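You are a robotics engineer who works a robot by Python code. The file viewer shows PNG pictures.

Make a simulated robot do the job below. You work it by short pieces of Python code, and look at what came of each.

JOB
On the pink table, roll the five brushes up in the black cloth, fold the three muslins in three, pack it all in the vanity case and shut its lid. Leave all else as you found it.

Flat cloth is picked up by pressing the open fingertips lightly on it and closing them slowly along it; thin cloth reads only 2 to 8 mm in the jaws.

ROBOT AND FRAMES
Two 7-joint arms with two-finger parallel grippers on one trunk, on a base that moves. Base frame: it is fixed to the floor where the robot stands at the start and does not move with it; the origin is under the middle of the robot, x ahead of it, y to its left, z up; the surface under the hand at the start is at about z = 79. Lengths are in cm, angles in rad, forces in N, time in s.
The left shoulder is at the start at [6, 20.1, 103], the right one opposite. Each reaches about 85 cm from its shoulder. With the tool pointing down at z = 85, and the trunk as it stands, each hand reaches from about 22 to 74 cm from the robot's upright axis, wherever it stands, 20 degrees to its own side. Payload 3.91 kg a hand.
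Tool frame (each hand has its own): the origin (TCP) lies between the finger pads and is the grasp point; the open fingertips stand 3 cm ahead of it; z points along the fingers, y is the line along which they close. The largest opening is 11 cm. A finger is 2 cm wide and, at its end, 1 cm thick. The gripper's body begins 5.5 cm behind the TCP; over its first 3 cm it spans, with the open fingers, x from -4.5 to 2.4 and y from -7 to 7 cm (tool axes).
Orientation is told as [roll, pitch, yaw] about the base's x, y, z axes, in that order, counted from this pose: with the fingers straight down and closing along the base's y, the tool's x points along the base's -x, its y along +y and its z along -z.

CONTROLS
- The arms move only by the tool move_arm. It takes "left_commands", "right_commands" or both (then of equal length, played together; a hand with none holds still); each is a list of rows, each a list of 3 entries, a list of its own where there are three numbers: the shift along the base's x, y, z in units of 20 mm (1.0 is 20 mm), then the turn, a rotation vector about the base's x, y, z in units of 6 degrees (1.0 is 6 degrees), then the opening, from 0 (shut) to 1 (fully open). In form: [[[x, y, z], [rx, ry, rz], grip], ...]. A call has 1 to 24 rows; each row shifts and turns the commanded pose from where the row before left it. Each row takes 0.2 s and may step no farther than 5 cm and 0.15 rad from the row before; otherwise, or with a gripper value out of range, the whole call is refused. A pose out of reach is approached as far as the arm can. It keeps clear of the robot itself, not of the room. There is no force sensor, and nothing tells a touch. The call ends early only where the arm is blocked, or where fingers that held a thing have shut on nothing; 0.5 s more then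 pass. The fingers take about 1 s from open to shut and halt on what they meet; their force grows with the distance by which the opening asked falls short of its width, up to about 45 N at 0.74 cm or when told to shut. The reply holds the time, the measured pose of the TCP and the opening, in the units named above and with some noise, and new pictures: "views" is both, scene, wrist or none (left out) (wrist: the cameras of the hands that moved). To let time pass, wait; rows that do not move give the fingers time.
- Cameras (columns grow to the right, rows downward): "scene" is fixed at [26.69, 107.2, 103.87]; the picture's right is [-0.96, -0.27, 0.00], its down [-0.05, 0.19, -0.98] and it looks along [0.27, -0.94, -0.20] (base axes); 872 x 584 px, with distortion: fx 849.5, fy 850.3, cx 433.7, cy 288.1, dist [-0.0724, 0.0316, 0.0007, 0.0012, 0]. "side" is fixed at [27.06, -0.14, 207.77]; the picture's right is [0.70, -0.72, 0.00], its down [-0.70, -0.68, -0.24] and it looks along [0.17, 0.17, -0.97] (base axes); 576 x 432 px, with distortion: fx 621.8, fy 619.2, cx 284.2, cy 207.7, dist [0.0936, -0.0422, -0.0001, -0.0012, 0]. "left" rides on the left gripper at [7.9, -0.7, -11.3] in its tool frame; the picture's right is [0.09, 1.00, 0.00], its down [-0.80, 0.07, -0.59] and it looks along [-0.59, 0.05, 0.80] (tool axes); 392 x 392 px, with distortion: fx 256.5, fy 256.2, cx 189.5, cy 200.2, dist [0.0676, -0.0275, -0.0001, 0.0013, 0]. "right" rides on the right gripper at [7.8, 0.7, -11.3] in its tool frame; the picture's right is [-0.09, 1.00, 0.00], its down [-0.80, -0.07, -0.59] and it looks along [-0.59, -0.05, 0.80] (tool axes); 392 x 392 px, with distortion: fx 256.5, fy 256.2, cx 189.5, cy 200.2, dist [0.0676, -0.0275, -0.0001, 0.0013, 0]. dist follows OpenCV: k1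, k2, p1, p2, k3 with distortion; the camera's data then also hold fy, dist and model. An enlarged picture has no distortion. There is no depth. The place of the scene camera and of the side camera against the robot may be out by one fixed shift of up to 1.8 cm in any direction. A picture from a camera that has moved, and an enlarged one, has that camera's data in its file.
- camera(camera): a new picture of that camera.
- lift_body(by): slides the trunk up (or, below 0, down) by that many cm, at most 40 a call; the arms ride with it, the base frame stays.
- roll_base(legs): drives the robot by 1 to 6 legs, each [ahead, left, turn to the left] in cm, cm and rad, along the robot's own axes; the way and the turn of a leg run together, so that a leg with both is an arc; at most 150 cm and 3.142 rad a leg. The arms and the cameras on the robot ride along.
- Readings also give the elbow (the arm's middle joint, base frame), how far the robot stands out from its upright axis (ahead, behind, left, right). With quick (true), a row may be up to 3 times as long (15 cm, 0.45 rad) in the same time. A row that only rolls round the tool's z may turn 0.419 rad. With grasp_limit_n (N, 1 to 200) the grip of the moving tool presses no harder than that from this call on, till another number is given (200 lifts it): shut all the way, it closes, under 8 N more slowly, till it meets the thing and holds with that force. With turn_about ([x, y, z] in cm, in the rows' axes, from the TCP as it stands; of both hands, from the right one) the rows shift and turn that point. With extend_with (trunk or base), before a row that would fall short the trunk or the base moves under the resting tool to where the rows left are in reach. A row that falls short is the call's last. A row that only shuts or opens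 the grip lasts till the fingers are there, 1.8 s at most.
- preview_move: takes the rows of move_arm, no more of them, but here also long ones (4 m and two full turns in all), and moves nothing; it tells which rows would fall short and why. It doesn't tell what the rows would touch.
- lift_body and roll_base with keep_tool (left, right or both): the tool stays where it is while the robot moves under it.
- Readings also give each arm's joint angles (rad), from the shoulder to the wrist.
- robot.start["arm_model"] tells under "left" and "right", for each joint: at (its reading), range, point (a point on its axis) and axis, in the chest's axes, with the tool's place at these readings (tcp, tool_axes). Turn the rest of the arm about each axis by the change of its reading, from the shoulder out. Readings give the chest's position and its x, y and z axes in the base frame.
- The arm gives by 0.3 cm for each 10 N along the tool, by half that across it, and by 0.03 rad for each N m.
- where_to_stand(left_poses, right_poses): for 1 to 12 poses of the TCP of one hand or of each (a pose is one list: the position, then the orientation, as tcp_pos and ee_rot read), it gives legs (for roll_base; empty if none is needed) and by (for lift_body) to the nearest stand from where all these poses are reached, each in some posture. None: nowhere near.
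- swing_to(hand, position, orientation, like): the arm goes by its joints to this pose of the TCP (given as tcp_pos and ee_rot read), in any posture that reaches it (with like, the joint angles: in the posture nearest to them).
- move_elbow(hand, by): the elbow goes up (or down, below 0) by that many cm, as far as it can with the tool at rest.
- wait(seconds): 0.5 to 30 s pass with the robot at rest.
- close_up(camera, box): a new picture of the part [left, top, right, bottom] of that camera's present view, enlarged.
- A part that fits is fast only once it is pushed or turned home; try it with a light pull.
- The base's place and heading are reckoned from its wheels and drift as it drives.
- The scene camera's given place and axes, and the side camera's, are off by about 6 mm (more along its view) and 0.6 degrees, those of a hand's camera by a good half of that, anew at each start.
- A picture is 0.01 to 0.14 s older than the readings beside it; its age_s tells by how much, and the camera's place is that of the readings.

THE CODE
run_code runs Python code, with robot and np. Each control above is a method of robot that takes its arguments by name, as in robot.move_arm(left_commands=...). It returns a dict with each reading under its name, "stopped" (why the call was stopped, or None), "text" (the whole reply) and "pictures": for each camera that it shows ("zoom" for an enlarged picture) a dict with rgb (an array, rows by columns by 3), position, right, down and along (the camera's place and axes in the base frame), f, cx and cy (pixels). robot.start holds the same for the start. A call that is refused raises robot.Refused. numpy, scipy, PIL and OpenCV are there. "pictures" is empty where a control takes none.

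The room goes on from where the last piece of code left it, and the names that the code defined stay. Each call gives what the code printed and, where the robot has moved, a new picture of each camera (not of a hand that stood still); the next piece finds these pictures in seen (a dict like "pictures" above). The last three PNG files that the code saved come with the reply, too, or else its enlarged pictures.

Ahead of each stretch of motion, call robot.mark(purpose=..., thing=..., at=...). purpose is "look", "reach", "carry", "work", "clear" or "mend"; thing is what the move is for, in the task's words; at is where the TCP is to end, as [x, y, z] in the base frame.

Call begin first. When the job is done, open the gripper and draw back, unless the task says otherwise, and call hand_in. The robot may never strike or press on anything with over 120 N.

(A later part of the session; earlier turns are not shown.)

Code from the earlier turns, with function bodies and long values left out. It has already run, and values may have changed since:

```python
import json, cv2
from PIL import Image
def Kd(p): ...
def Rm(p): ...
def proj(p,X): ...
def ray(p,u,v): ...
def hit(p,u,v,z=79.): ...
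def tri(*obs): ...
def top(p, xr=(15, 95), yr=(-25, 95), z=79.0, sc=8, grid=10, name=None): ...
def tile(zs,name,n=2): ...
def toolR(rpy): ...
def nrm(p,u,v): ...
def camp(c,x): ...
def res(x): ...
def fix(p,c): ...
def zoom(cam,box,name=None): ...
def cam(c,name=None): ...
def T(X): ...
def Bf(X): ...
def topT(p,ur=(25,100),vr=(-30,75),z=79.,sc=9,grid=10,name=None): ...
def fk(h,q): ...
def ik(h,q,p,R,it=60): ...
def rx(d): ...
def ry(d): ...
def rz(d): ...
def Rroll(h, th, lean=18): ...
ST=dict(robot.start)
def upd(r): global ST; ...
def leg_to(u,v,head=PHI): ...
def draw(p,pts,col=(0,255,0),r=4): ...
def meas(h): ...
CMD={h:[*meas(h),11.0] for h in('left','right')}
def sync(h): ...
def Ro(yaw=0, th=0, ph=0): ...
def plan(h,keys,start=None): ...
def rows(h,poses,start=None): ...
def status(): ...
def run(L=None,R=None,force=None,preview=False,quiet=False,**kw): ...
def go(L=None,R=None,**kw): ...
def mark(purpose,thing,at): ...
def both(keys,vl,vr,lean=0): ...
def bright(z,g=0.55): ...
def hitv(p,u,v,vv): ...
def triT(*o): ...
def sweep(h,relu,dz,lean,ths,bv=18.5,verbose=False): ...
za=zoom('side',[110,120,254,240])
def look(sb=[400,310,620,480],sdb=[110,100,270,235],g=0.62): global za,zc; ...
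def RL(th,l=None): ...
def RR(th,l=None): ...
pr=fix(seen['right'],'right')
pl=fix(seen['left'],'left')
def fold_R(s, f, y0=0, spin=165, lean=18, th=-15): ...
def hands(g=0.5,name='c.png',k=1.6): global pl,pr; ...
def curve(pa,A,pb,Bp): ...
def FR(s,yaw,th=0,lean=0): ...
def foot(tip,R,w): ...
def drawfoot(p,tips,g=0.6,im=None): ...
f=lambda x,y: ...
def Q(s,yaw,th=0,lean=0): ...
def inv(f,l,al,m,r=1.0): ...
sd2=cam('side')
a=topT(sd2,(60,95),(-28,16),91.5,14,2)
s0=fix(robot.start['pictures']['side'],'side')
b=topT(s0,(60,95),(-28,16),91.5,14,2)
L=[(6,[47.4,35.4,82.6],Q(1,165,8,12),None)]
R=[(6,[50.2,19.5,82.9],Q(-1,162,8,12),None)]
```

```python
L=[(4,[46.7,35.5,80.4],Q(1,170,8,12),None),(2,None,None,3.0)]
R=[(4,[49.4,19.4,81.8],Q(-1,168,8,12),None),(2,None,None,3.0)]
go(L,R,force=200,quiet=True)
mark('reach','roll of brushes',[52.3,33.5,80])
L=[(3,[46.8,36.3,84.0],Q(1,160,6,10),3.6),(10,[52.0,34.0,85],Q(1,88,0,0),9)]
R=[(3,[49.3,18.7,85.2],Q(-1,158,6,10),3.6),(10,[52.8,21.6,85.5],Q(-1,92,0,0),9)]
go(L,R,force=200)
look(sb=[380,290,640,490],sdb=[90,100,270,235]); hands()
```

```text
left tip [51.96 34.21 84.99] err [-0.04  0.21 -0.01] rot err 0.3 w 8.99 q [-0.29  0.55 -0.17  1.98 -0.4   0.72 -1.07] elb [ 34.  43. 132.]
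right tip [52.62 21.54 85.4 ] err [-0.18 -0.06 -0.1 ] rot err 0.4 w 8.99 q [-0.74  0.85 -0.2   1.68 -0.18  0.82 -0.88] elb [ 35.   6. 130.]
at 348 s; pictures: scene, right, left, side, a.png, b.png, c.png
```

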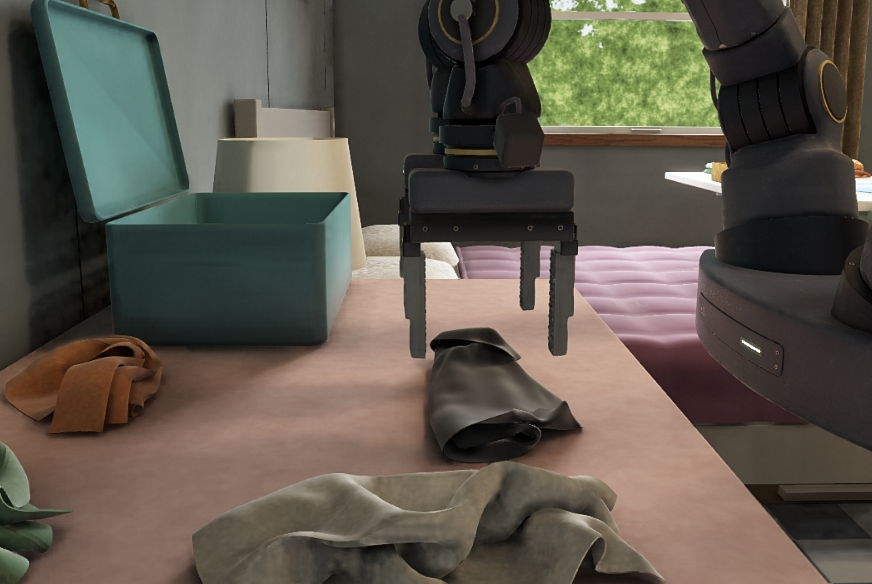

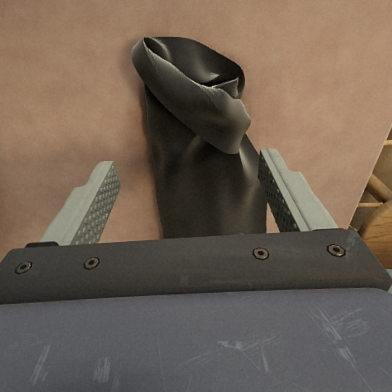

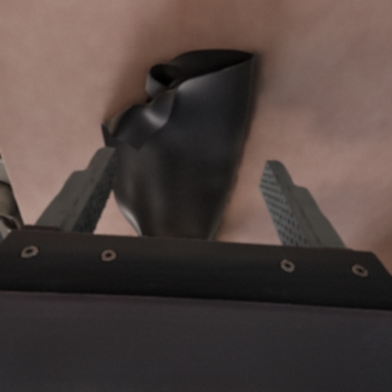

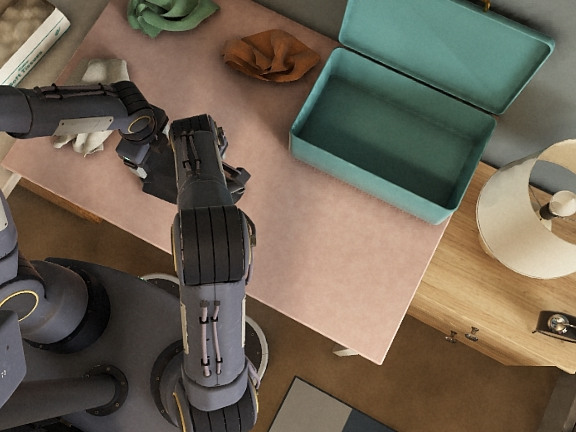

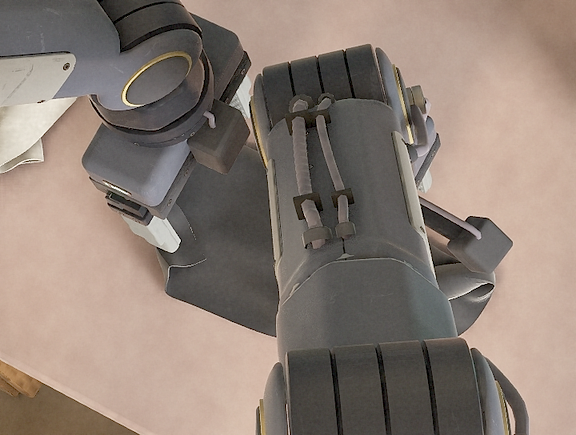

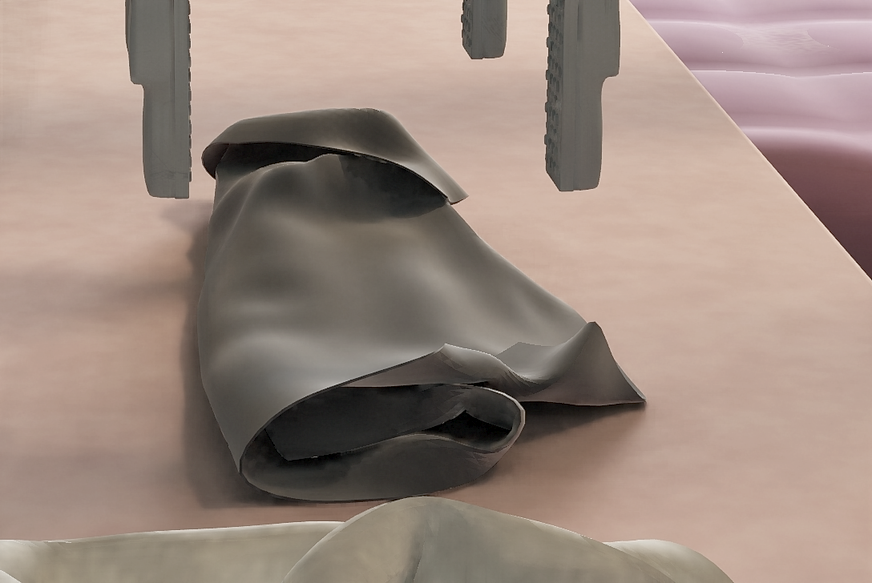

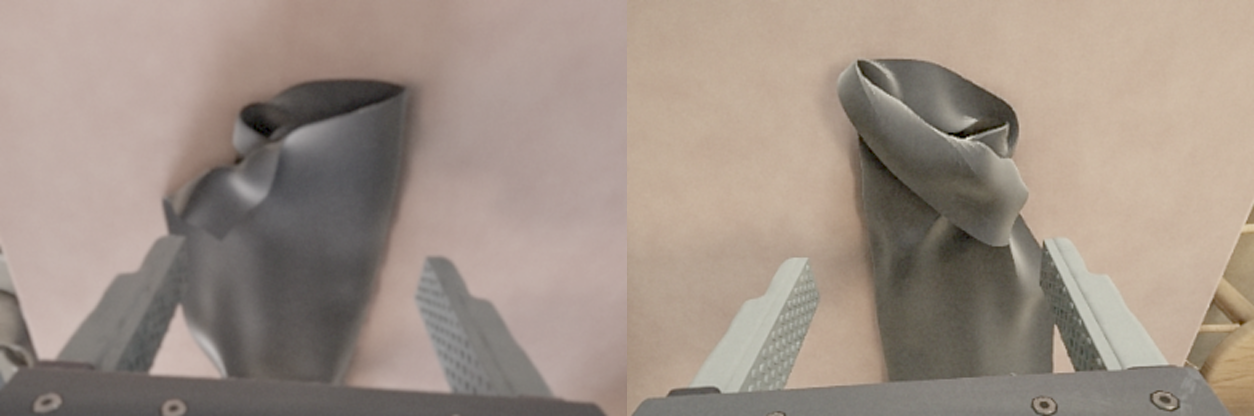

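```python
mark('work','black cloth: snug up the roll',[53.5,33.5,79.8])
go([(5,[52.3,33.4,79.5],Q(1,89),9.2)],[(5,[53.1,22.4,79.5],Q(-1,92),8.4)],force=200,quiet=True)
go([(5,[52.25,33.4,79.45],None,7.6),(7,[52.95,33.4,79.7],Q(1,89,4),6.2)],[(5,[53.15,22.4,79.45],None,7.4),(7,[53.75,22.4,79.7],Q(-1,92,4),6.2)],force=4)
look(sb=[400,330,600,480],sdb=[90,100,270,235]); hands()
```

```text
STOPPED: stopped in row 12 (right hand): the held thing left the tool; the commanded pose is now the measured one
clock: 352.6
left_tcp_pos: [41.14, 47.41, 82.67]
left_ee_rot: [-0.073, 0.002, -1.26]
left_width: 6.04
left_joint angles: [-0.222, 0.724, -0.145, 1.901, -0.396, 0.674, -1.094]
left_elbow: [24.9, 51.4, 128.4]
right_tcp_pos: [45.15, 36.86, 82.58]
right_ee_rot: [0.068, -0.007, 1.897]
right_width: 6.2
right_joint angles: [-0.653, 1.014, -0.161, 1.59, -0.171, 0.792, -0.918]
right_elbow: [35.4, 19.0, 125.7]
left joints allow a turn about the tool's z of: [2.443, -2.618]
right joints allow a turn about the tool's z of: [2.618, -2.618]
trunk travel left (down, up): [-47.3, 11.7]
robot x, y, heading: [4.93, 20.56, 0.283]
stands out: [50.0, 29.0, 30.0, 30.0]
chest position: [5.13, 20.53, 103.32]
chest axes: [[0.9601, 0.2797, -0.0022], [-0.2797, 0.9601, -0.0006], [0.0019, 0.0011, 1.0]]
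stopped in row 12 (right hand): the held thing left the tool; the commanded pose is now the measured one
left tip [52.81 33.59 79.68] err [-0.14  0.19 -0.02] rot err 0.2 w 6.04 q [-0.22  0.72 -0.14  1.9  -0.4   0.67 -1.09] elb [ 39.  42. 128.]
right tip [53.63 22.34 79.59] err [-0.12 -0.06 -0.11] rot err 0.3 w 6.2 q [-0.65  1.01 -0.16  1.59 -0.17  0.79 -0.92] elb [ 39.   8. 126.]
Traceback (most recent call last):
  File "code105", line 3, in <module>
    go([(5,[52.25,33.4,79.45],None,7.6),(7,[52.95,33.4,79.7],Q(1,89,4),6.2)],[(5,[53.15,22.4,79.45],None,7.4),(7,[53.75,22.4,79.7],Q(-1,92,4),6.2)],force=4)
    ~~^^^^^^^^^^^^^^^^^^^^^^^^^^^^^^^^^^^^^^^^^^^^^^^^^^^^^^^^^^^^^^^^^^^^^^^^^^^^^^^^^^^^^^^^^^^^^^^^^^^^^^^^^^^^^^^^^^^^^^^^^^^^^^^^^^^^^^^^^^^^^^^^^^^^^^
  File "code13", line 57, in go
    def go(L=None,R=None,**kw): return run(plan('left',L) if L else None,plan('right',R) if R else None,**kw)
                                       ~~~^^^^^^^^^^^^^^^^^^^^^^^^^^^^^^^^^^^^^^^^^^^^^^^^^^^^^^^^^^^^^^^^^^^
  File "code13", line 54, in run
    raise RuntimeError('stopped')
RuntimeError: stopped
at 353 s; pictures: scene, right, left, side
```

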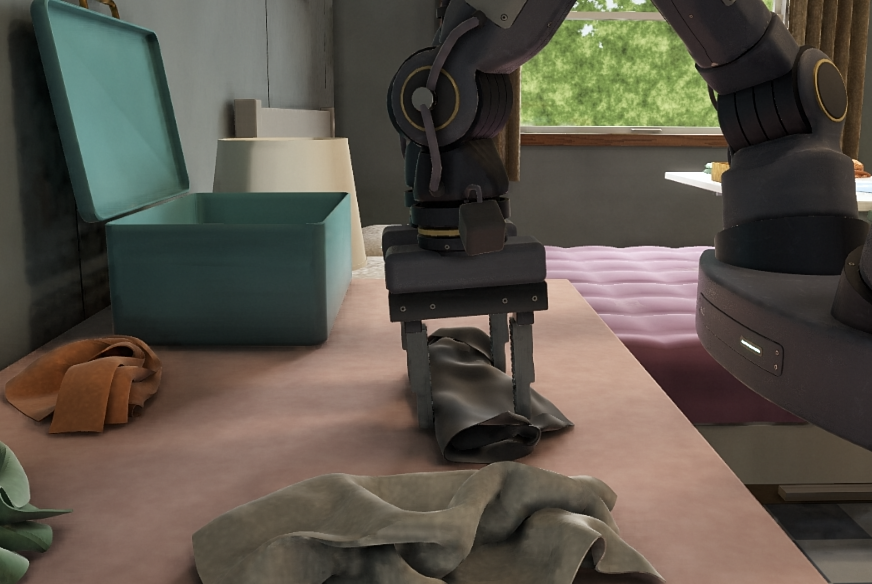

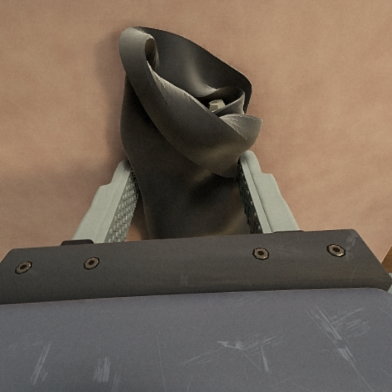

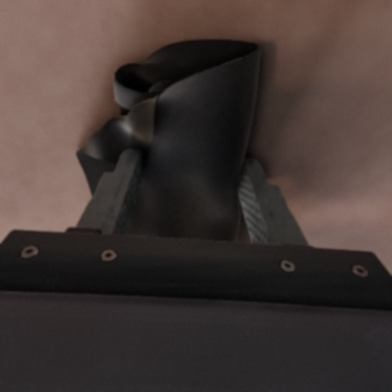

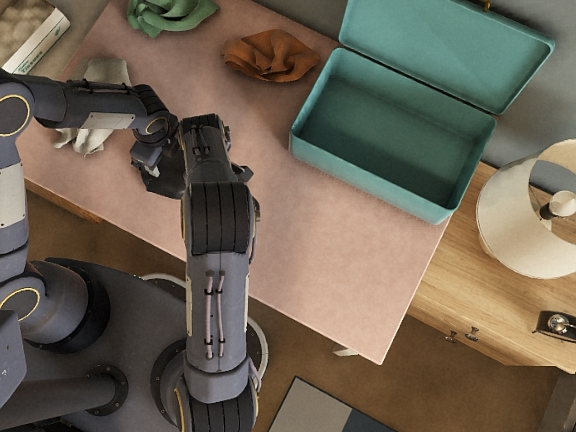

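```python
look(sb=[400,320,600,480],sdb=[90,100,270,235],g=0.55); hands(0.45)
print(CMD['left'][2],CMD['right'][2])
```

```text
6.2 6.2
at 353 s; pictures: a.png, b.png, c.png
```

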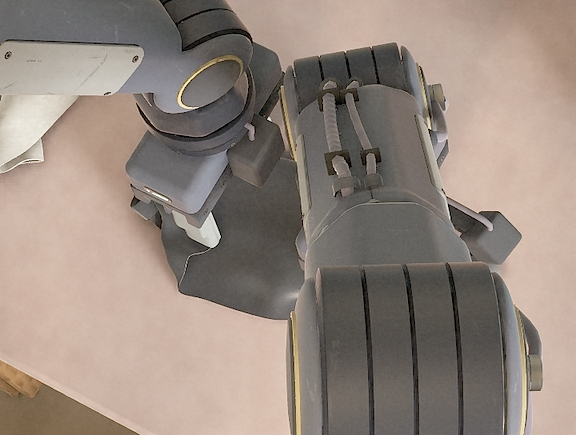

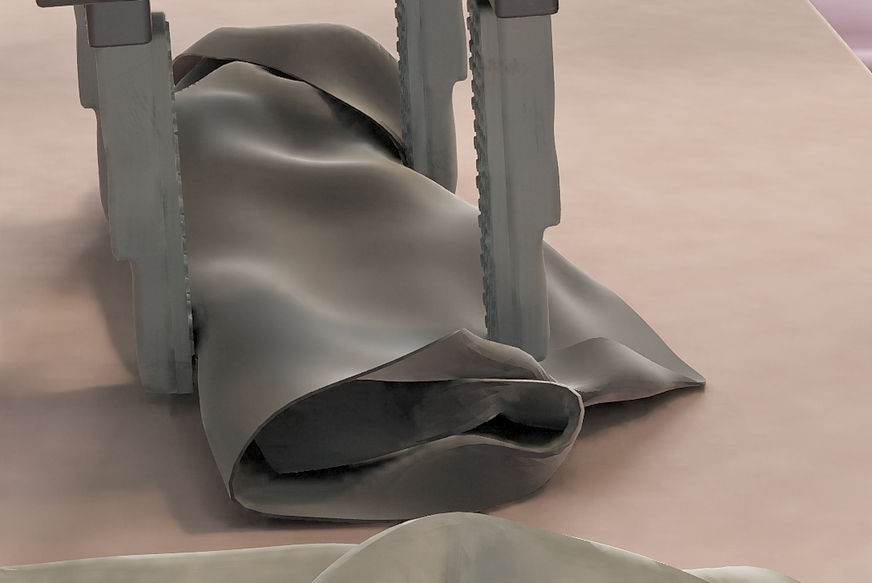

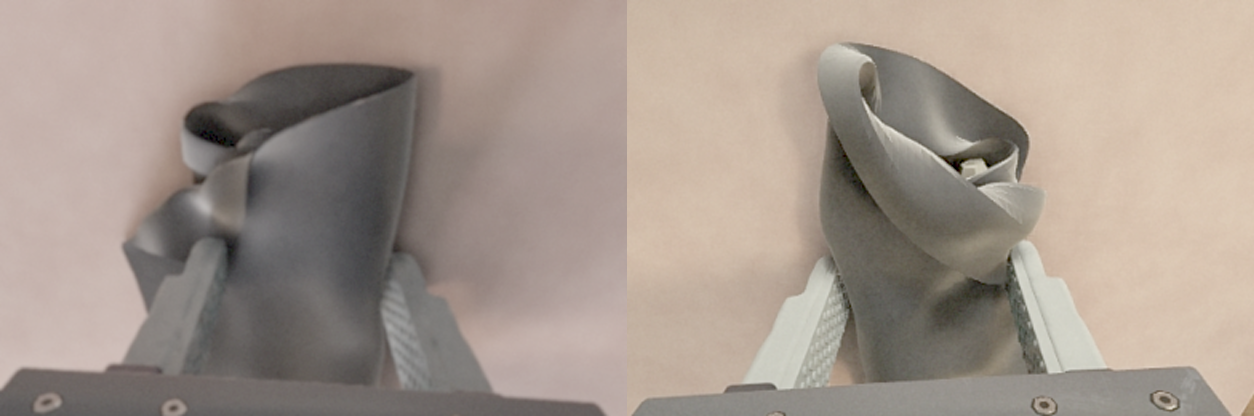

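```python
try:
    go([(9,[53.7,33.4,79.75],Q(1,89,6),4.5)],[(9,[54.2,22.4,79.75],Q(-1,92,6),4.8)],force=4)
except RuntimeError: pass
look(sb=[400,320,600,480],sdb=[90,100,270,235],g=0.55); hands(0.45)
```

```text
left tip [53.69 33.39 79.8 ] err [-0.01 -0.01  0.05] rot err 0.2 w 4.49 q [-0.2   0.75 -0.12  1.84 -0.37  0.73 -1.12] elb [ 39.  42. 128.]
right tip [54.16 22.36 79.75] err [-0.04 -0.04 -0.  ] rot err 0.1 w 4.85 q [-0.63  1.03 -0.15  1.54 -0.16  0.86 -0.94] elb [ 40.   8. 125.]
at 357 s; pictures: scene, right, left, side, a.png, b.png, c.png
```

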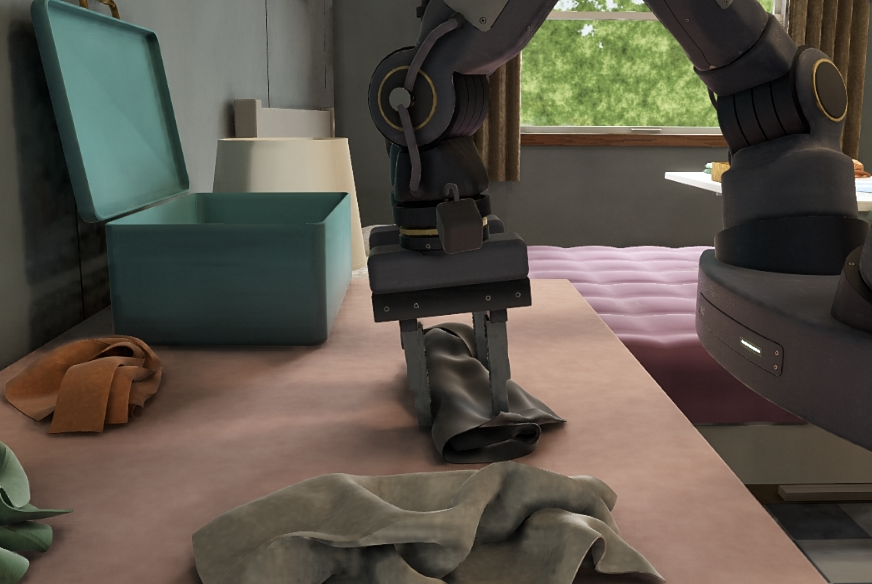

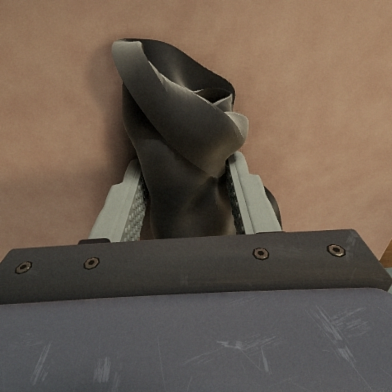

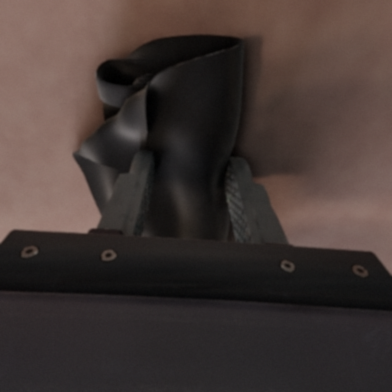

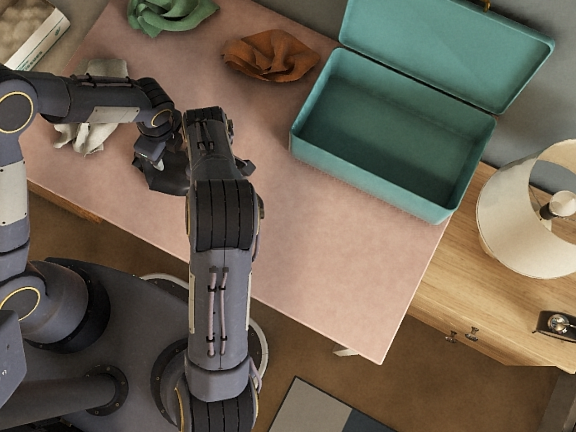

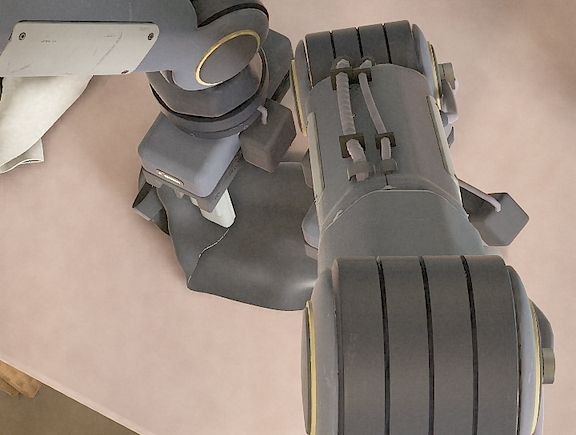

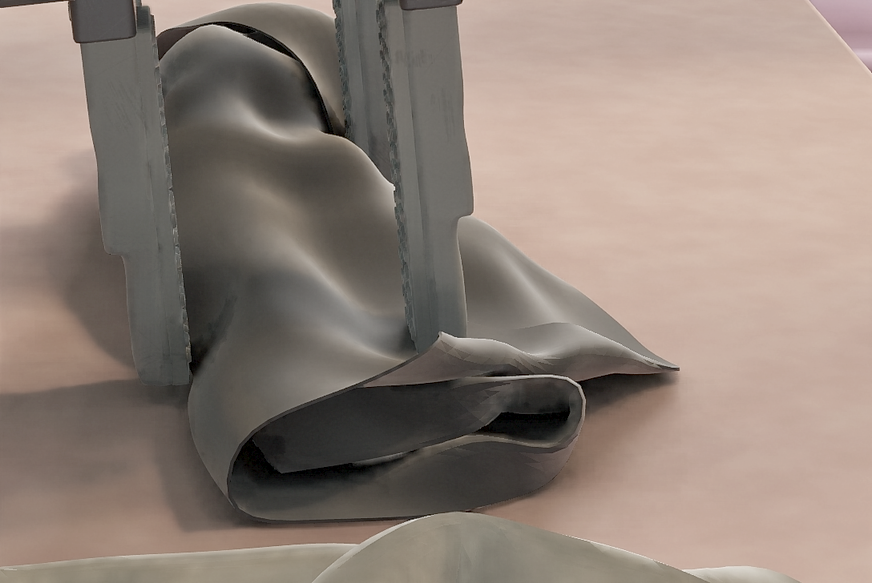

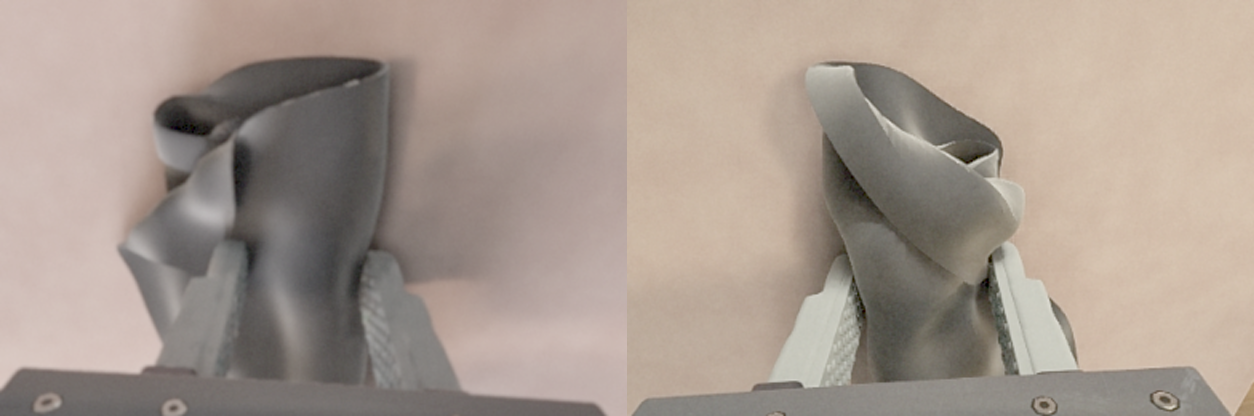

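```python
mark('clear','roll of brushes',[53,33.4,84])
go([(3,[53.4,33.4,80.6],Q(1,89,5),5.8),(4,[53.2,33.4,84.2],Q(1,89,0),7.5)],[(3,[54.0,22.4,80.4],Q(-1,92,5),6.2),(4,[53.8,22.4,84.6],Q(-1,92,0),7.5)],force=200)
look(sb=[400,320,600,480],sdb=[90,100,270,235],g=0.55); hands(0.45)
```

```text
left tip [53.18 33.36 84.24] err [-0.02 -0.04  0.04] rot err 0.2 w 7.49 q [-0.27  0.59 -0.14  1.94 -0.41  0.71 -1.07] elb [ 35.  43. 131.]
right tip [53.8  22.39 84.58] err [ 0.   -0.01 -0.02] rot err 0.0 w 7.47 q [-0.72  0.9  -0.18  1.63 -0.2   0.83 -0.87] elb [ 36.   7. 129.]
at 359 s; pictures: scene, right, left, side, a.png, b.png, c.png
```

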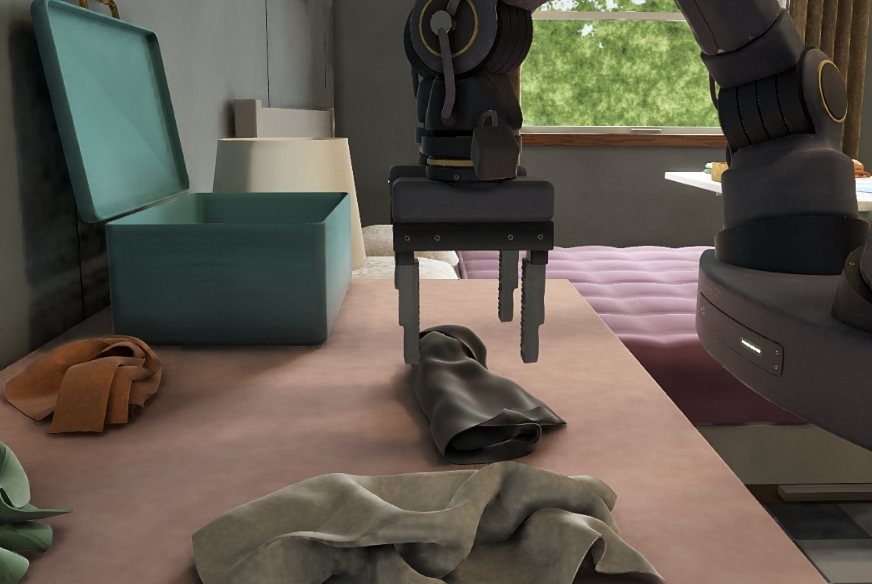

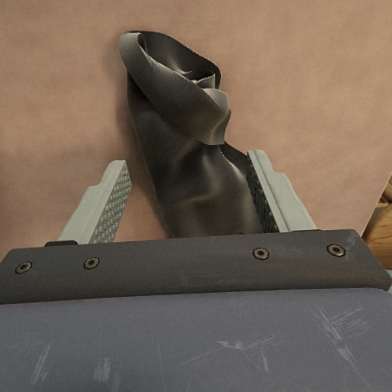

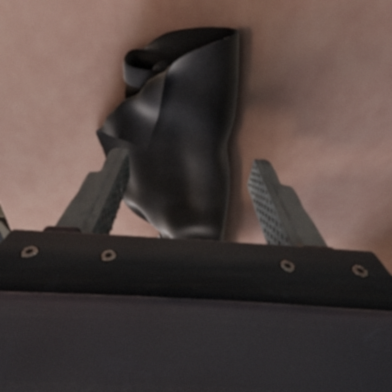

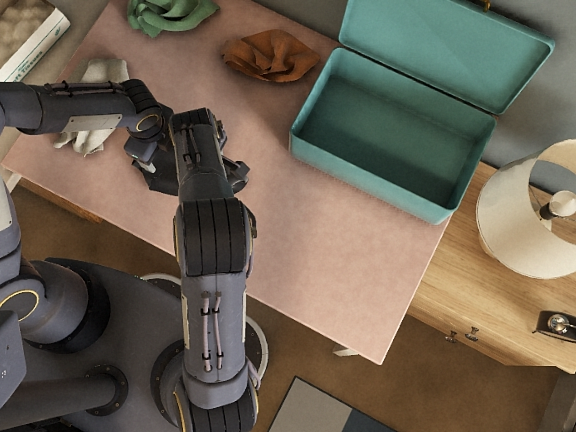

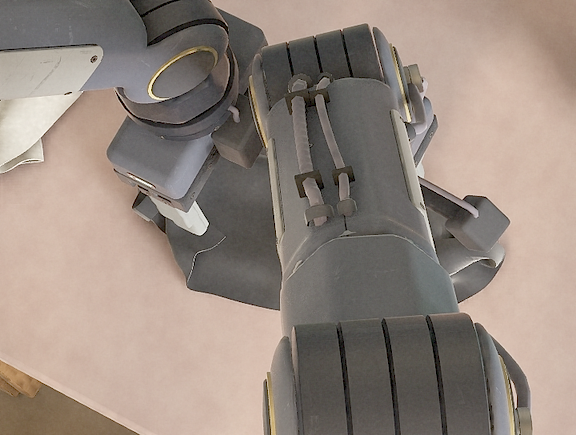

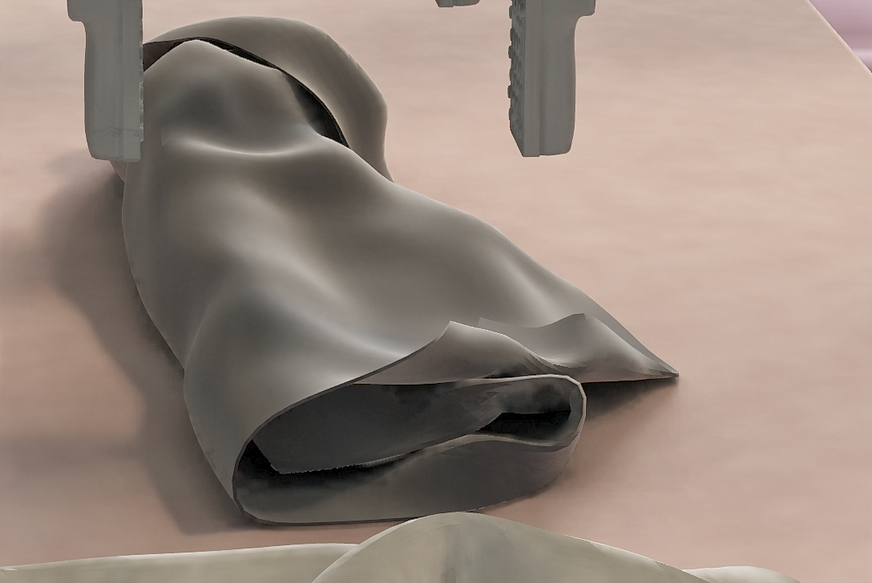

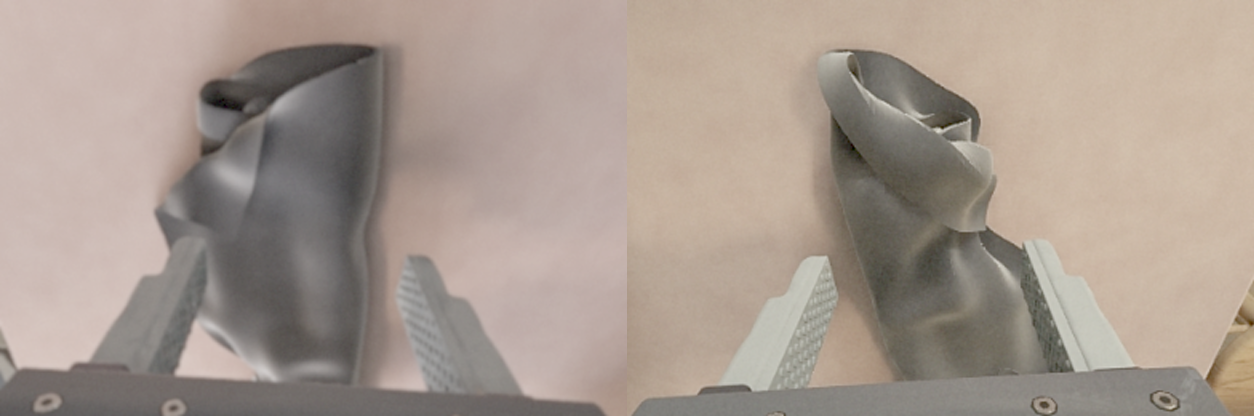

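```python
zl=zoom('left',[70,10,310,250]); zr=zoom('right',[70,10,310,250])
tile([cv2.resize(bright(p,0.45),None,fx=1.8,fy=1.8,interpolation=cv2.INTER_CUBIC) for p in(zl,zr)],'c.png')
sd=zoom('side',[100,110,270,235])
im=topT(sd,(40,62),(10,46),79.6,28,2); Image.fromarray(bright({'rgb':im},0.6)).save('a.png')
il=topT(pl,(42,62),(24,44),80,28,2); ir=topT(pr,(42,62),(10,30),80,28,2)
tile([bright({'rgb':il},0.45),bright({'rgb':ir},0.45)],'b.png')
```

```text
at 359 s; pictures: c.png, a.png, b.png
```

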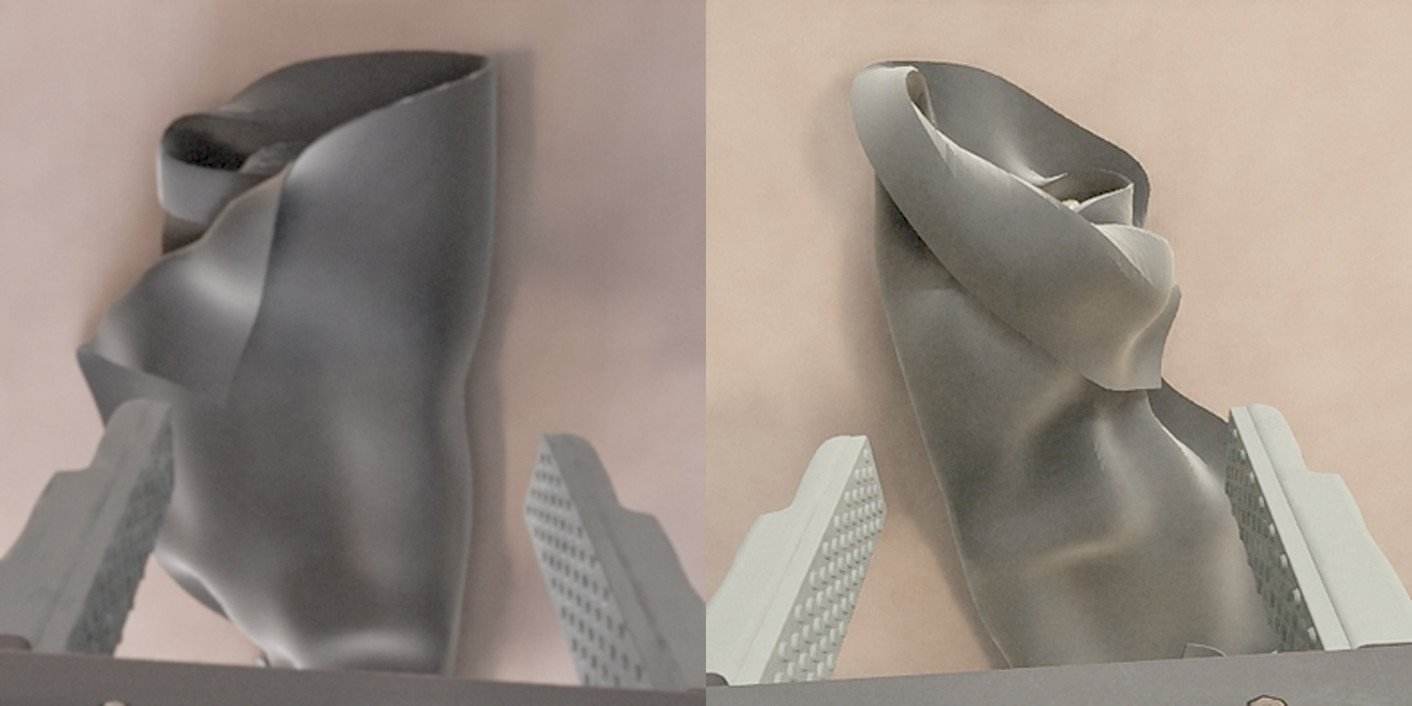

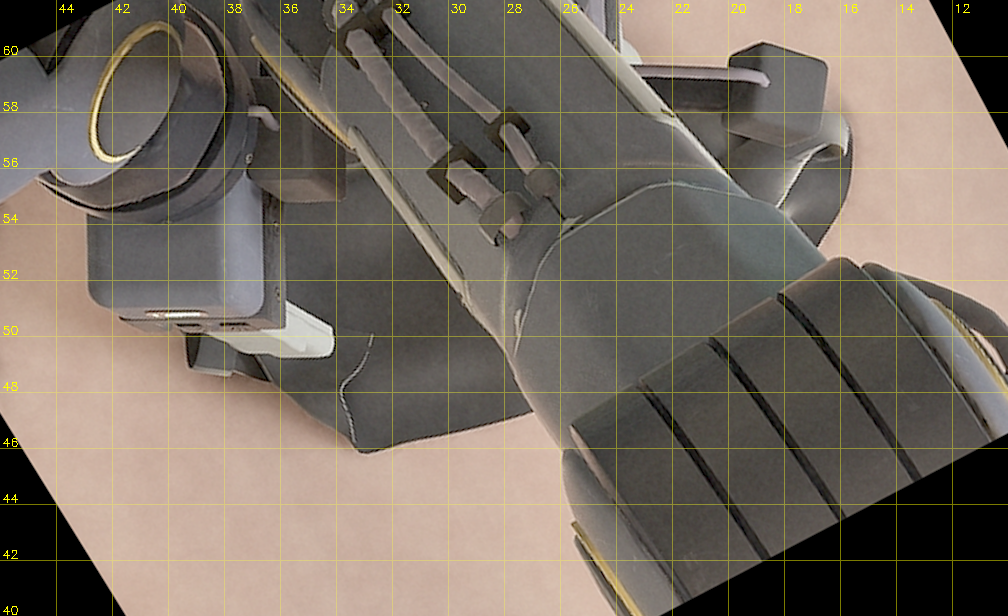

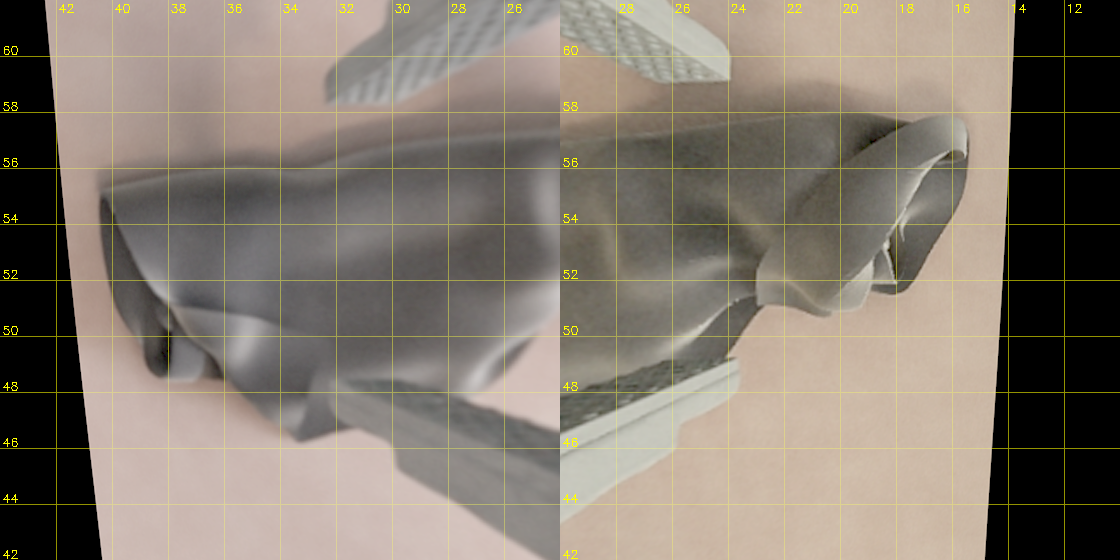

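```python
mark('mend','loose end of the black cloth',[47.7,30.2,79.0])
L=[(5,[50.3,32.0,84.0],Q(1,128),6.0),(5,[47.7,30.2,82.2],Q(1,167),4.8)]
R=[(5,[54,18.5,86.5],Q(-1,91),7.5),(5,[54,16.5,87],Q(-1,90),7.5)]
go(L,R,force=200)
zl=zoom('left',[70,50,320,300]); pr=cam('right')
tl=[([47.7,30.2,79.2],Q(1,167),4.8)]
tile([cv2.resize(drawfoot(zl,tl,0.45),None,fx=1.8,fy=1.8),cv2.resize(drawfoot(pr,tl,0.45),None,fx=1.8,fy=1.8)],'c.png')
```

```text
left tip [47.74 30.21 82.23] err [0.04 0.01 0.03] rot err 0.3 w 4.69 q [-0.13  0.6   0.16  2.12 -0.73  0.66 -2.02] elb [ 36.  45. 130.]
right tip [53.97 16.5  86.99] err [-0.03  0.   -0.01] rot err 0.3 w 7.47 q [-0.65  0.75 -0.21  1.73 -0.23  0.84 -0.93] elb [ 35.   2. 131.]
at 362 s; pictures: scene, right, left, side, c.png
```

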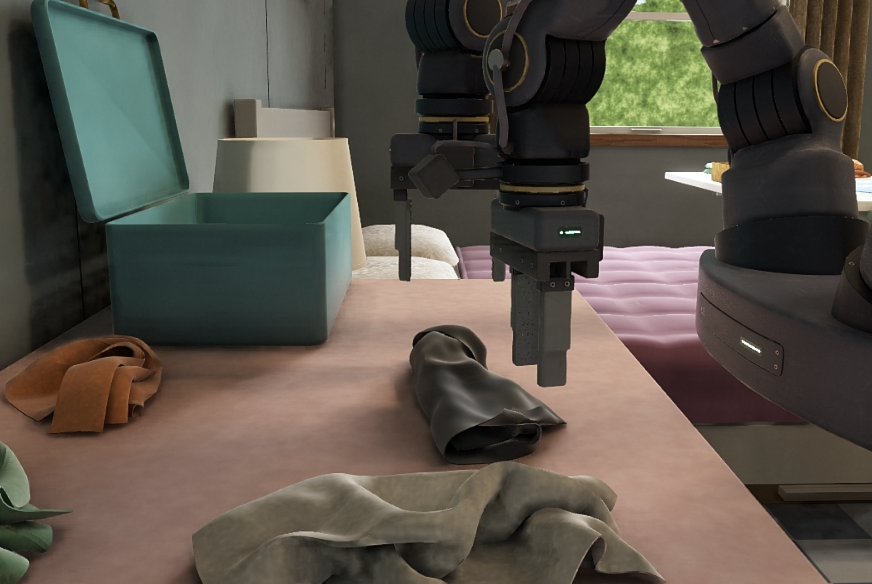

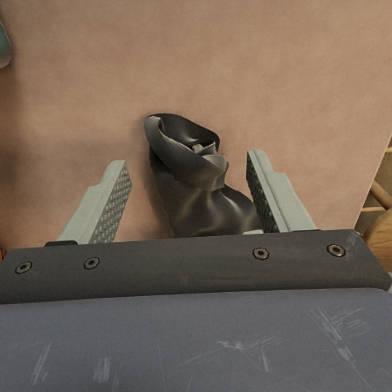

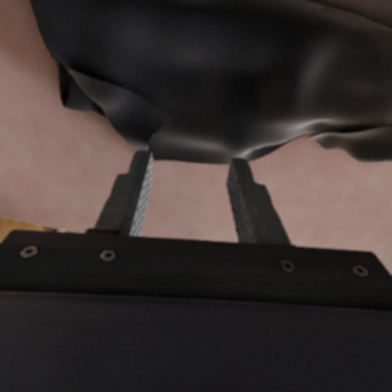

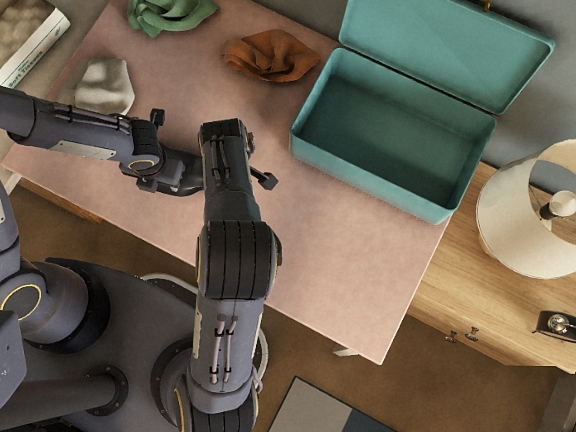

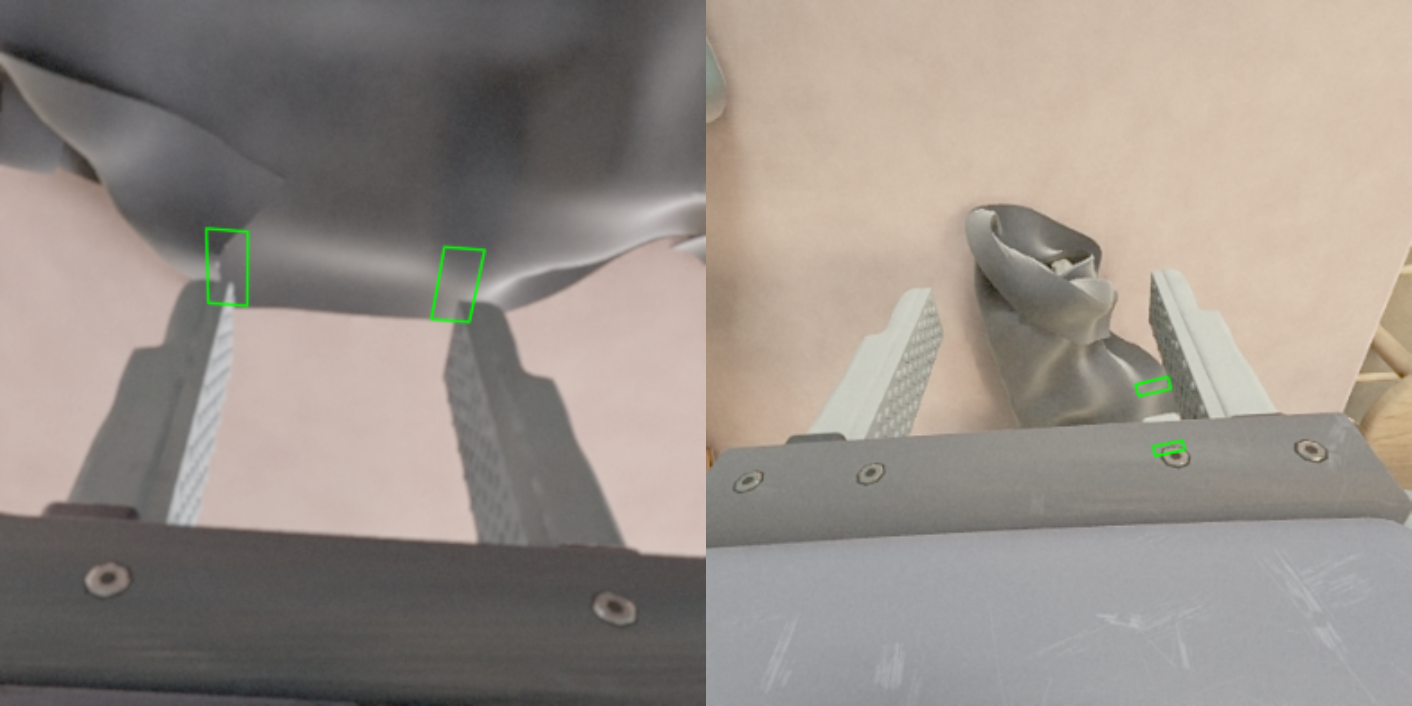

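```python
go([(4,[47.6,29.7,79.02],None,4.6)],force=200,quiet=True)
go([(9,None,None,0.5),(1,None,None,0)],force=200)
assert ST['left_width']>0.1
L=[(4,[48.6,29.4,82.6],Q(1,172,8),None),(4,[51.6,28.8,86.2],Q(1,177,20),None),(4,[56.5,28.3,88.2],Q(1,180,33),None)]
R=[(6,[52,13.5,89],None,None),(6,[50,11,90],None,None)]
go(L,R)
look(sb=[360,270,620,490],sdb=[90,100,270,235],g=0.55); hands(0.45)
```

```text
left tip [47.58 29.66 79.23] err [-0.02 -0.04  0.21] rot err 0.3 w 0.19 q [-0.17  0.69  0.1   2.12 -0.81  0.57 -1.92] elb [ 38.  44. 129.]
right tip [53.96 16.5  86.99] err [-0.04  0.   -0.01] rot err 0.3 w 7.47 q [-0.65  0.75 -0.21  1.73 -0.23  0.84 -0.93] elb [ 35.   2. 131.]
left tip [56.51 28.27 88.26] err [ 0.01 -0.03  0.06] rot err 0.3 w 0.19 q [-0.02  0.99  0.33  1.21 -0.38  1.64 -2.62] elb [ 45.  44. 120.]
right tip [50.   10.99 90.01] err [-0.   -0.01  0.01] rot err 0.3 w 7.47 q [-0.63  0.54 -0.23  1.93 -0.27  0.85 -0.96] elb [ 30.  -3. 134.]
at 371 s; pictures: scene, right, left, side, a.png, b.png, c.png
```

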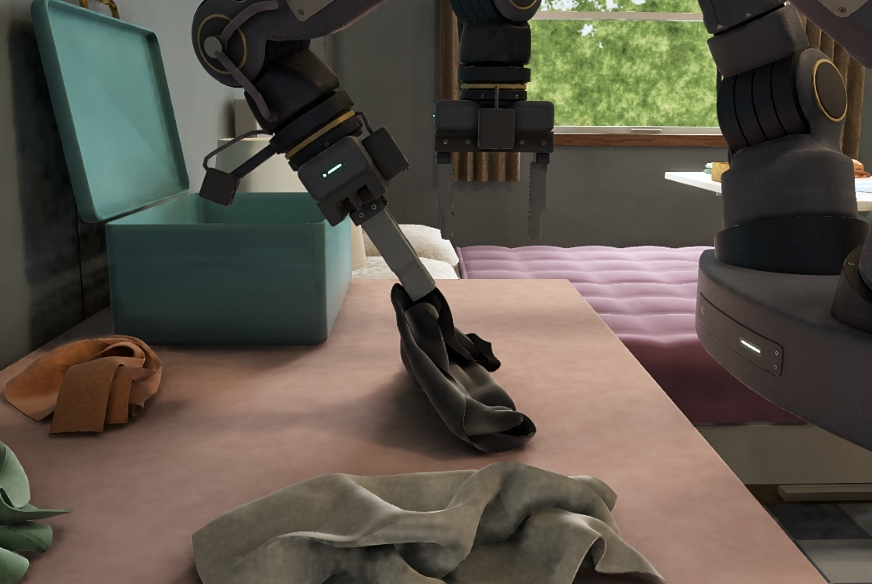

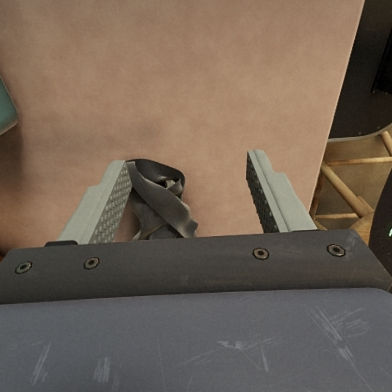

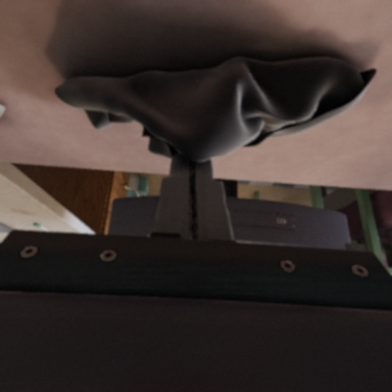

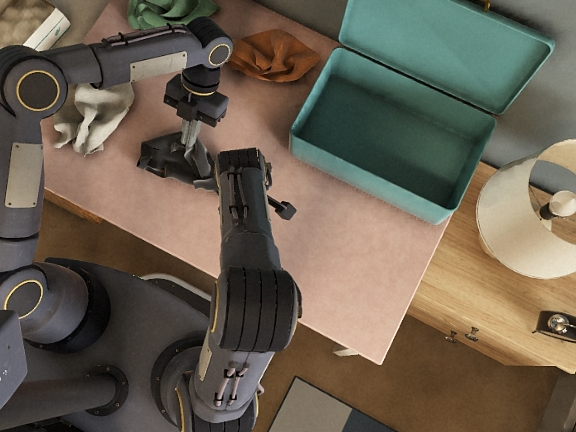

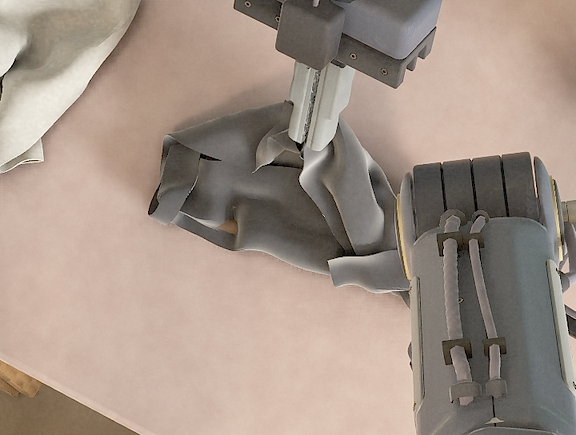

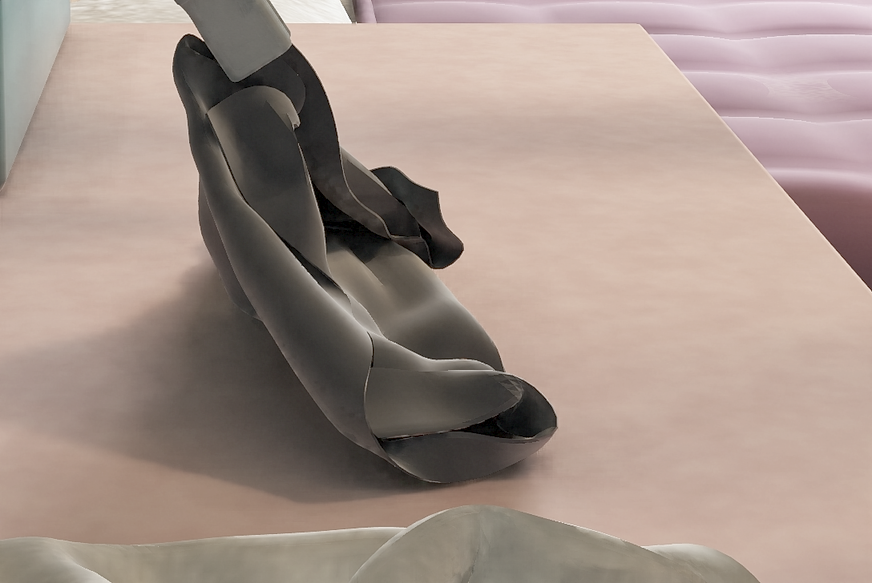

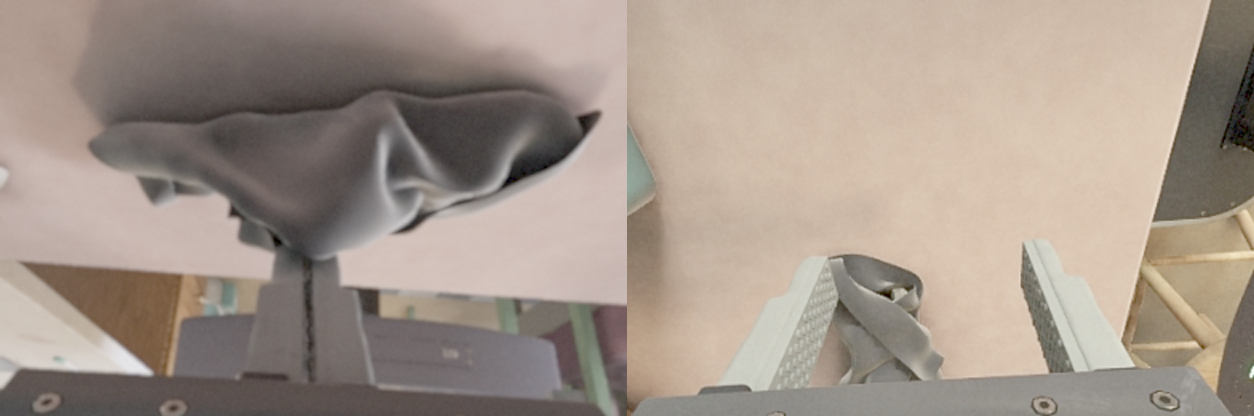

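```python
z1=zoom('side',[130,130,225,200]); Image.fromarray(cv2.resize(bright(z1,0.55),None,fx=1.7,fy=1.7,interpolation=cv2.INTER_CUBIC)).save('a.png')
z2=zoom('right',[110,140,230,260]); Image.fromarray(cv2.resize(bright(z2,0.45),None,fx=2,fy=2,interpolation=cv2.INTER_CUBIC)).save('c.png')
print(T(hit(za,230,227,80.2)))
```

```text
[50.65 32.56 80.2 ]
at 371 s; pictures: a.png, c.png
```

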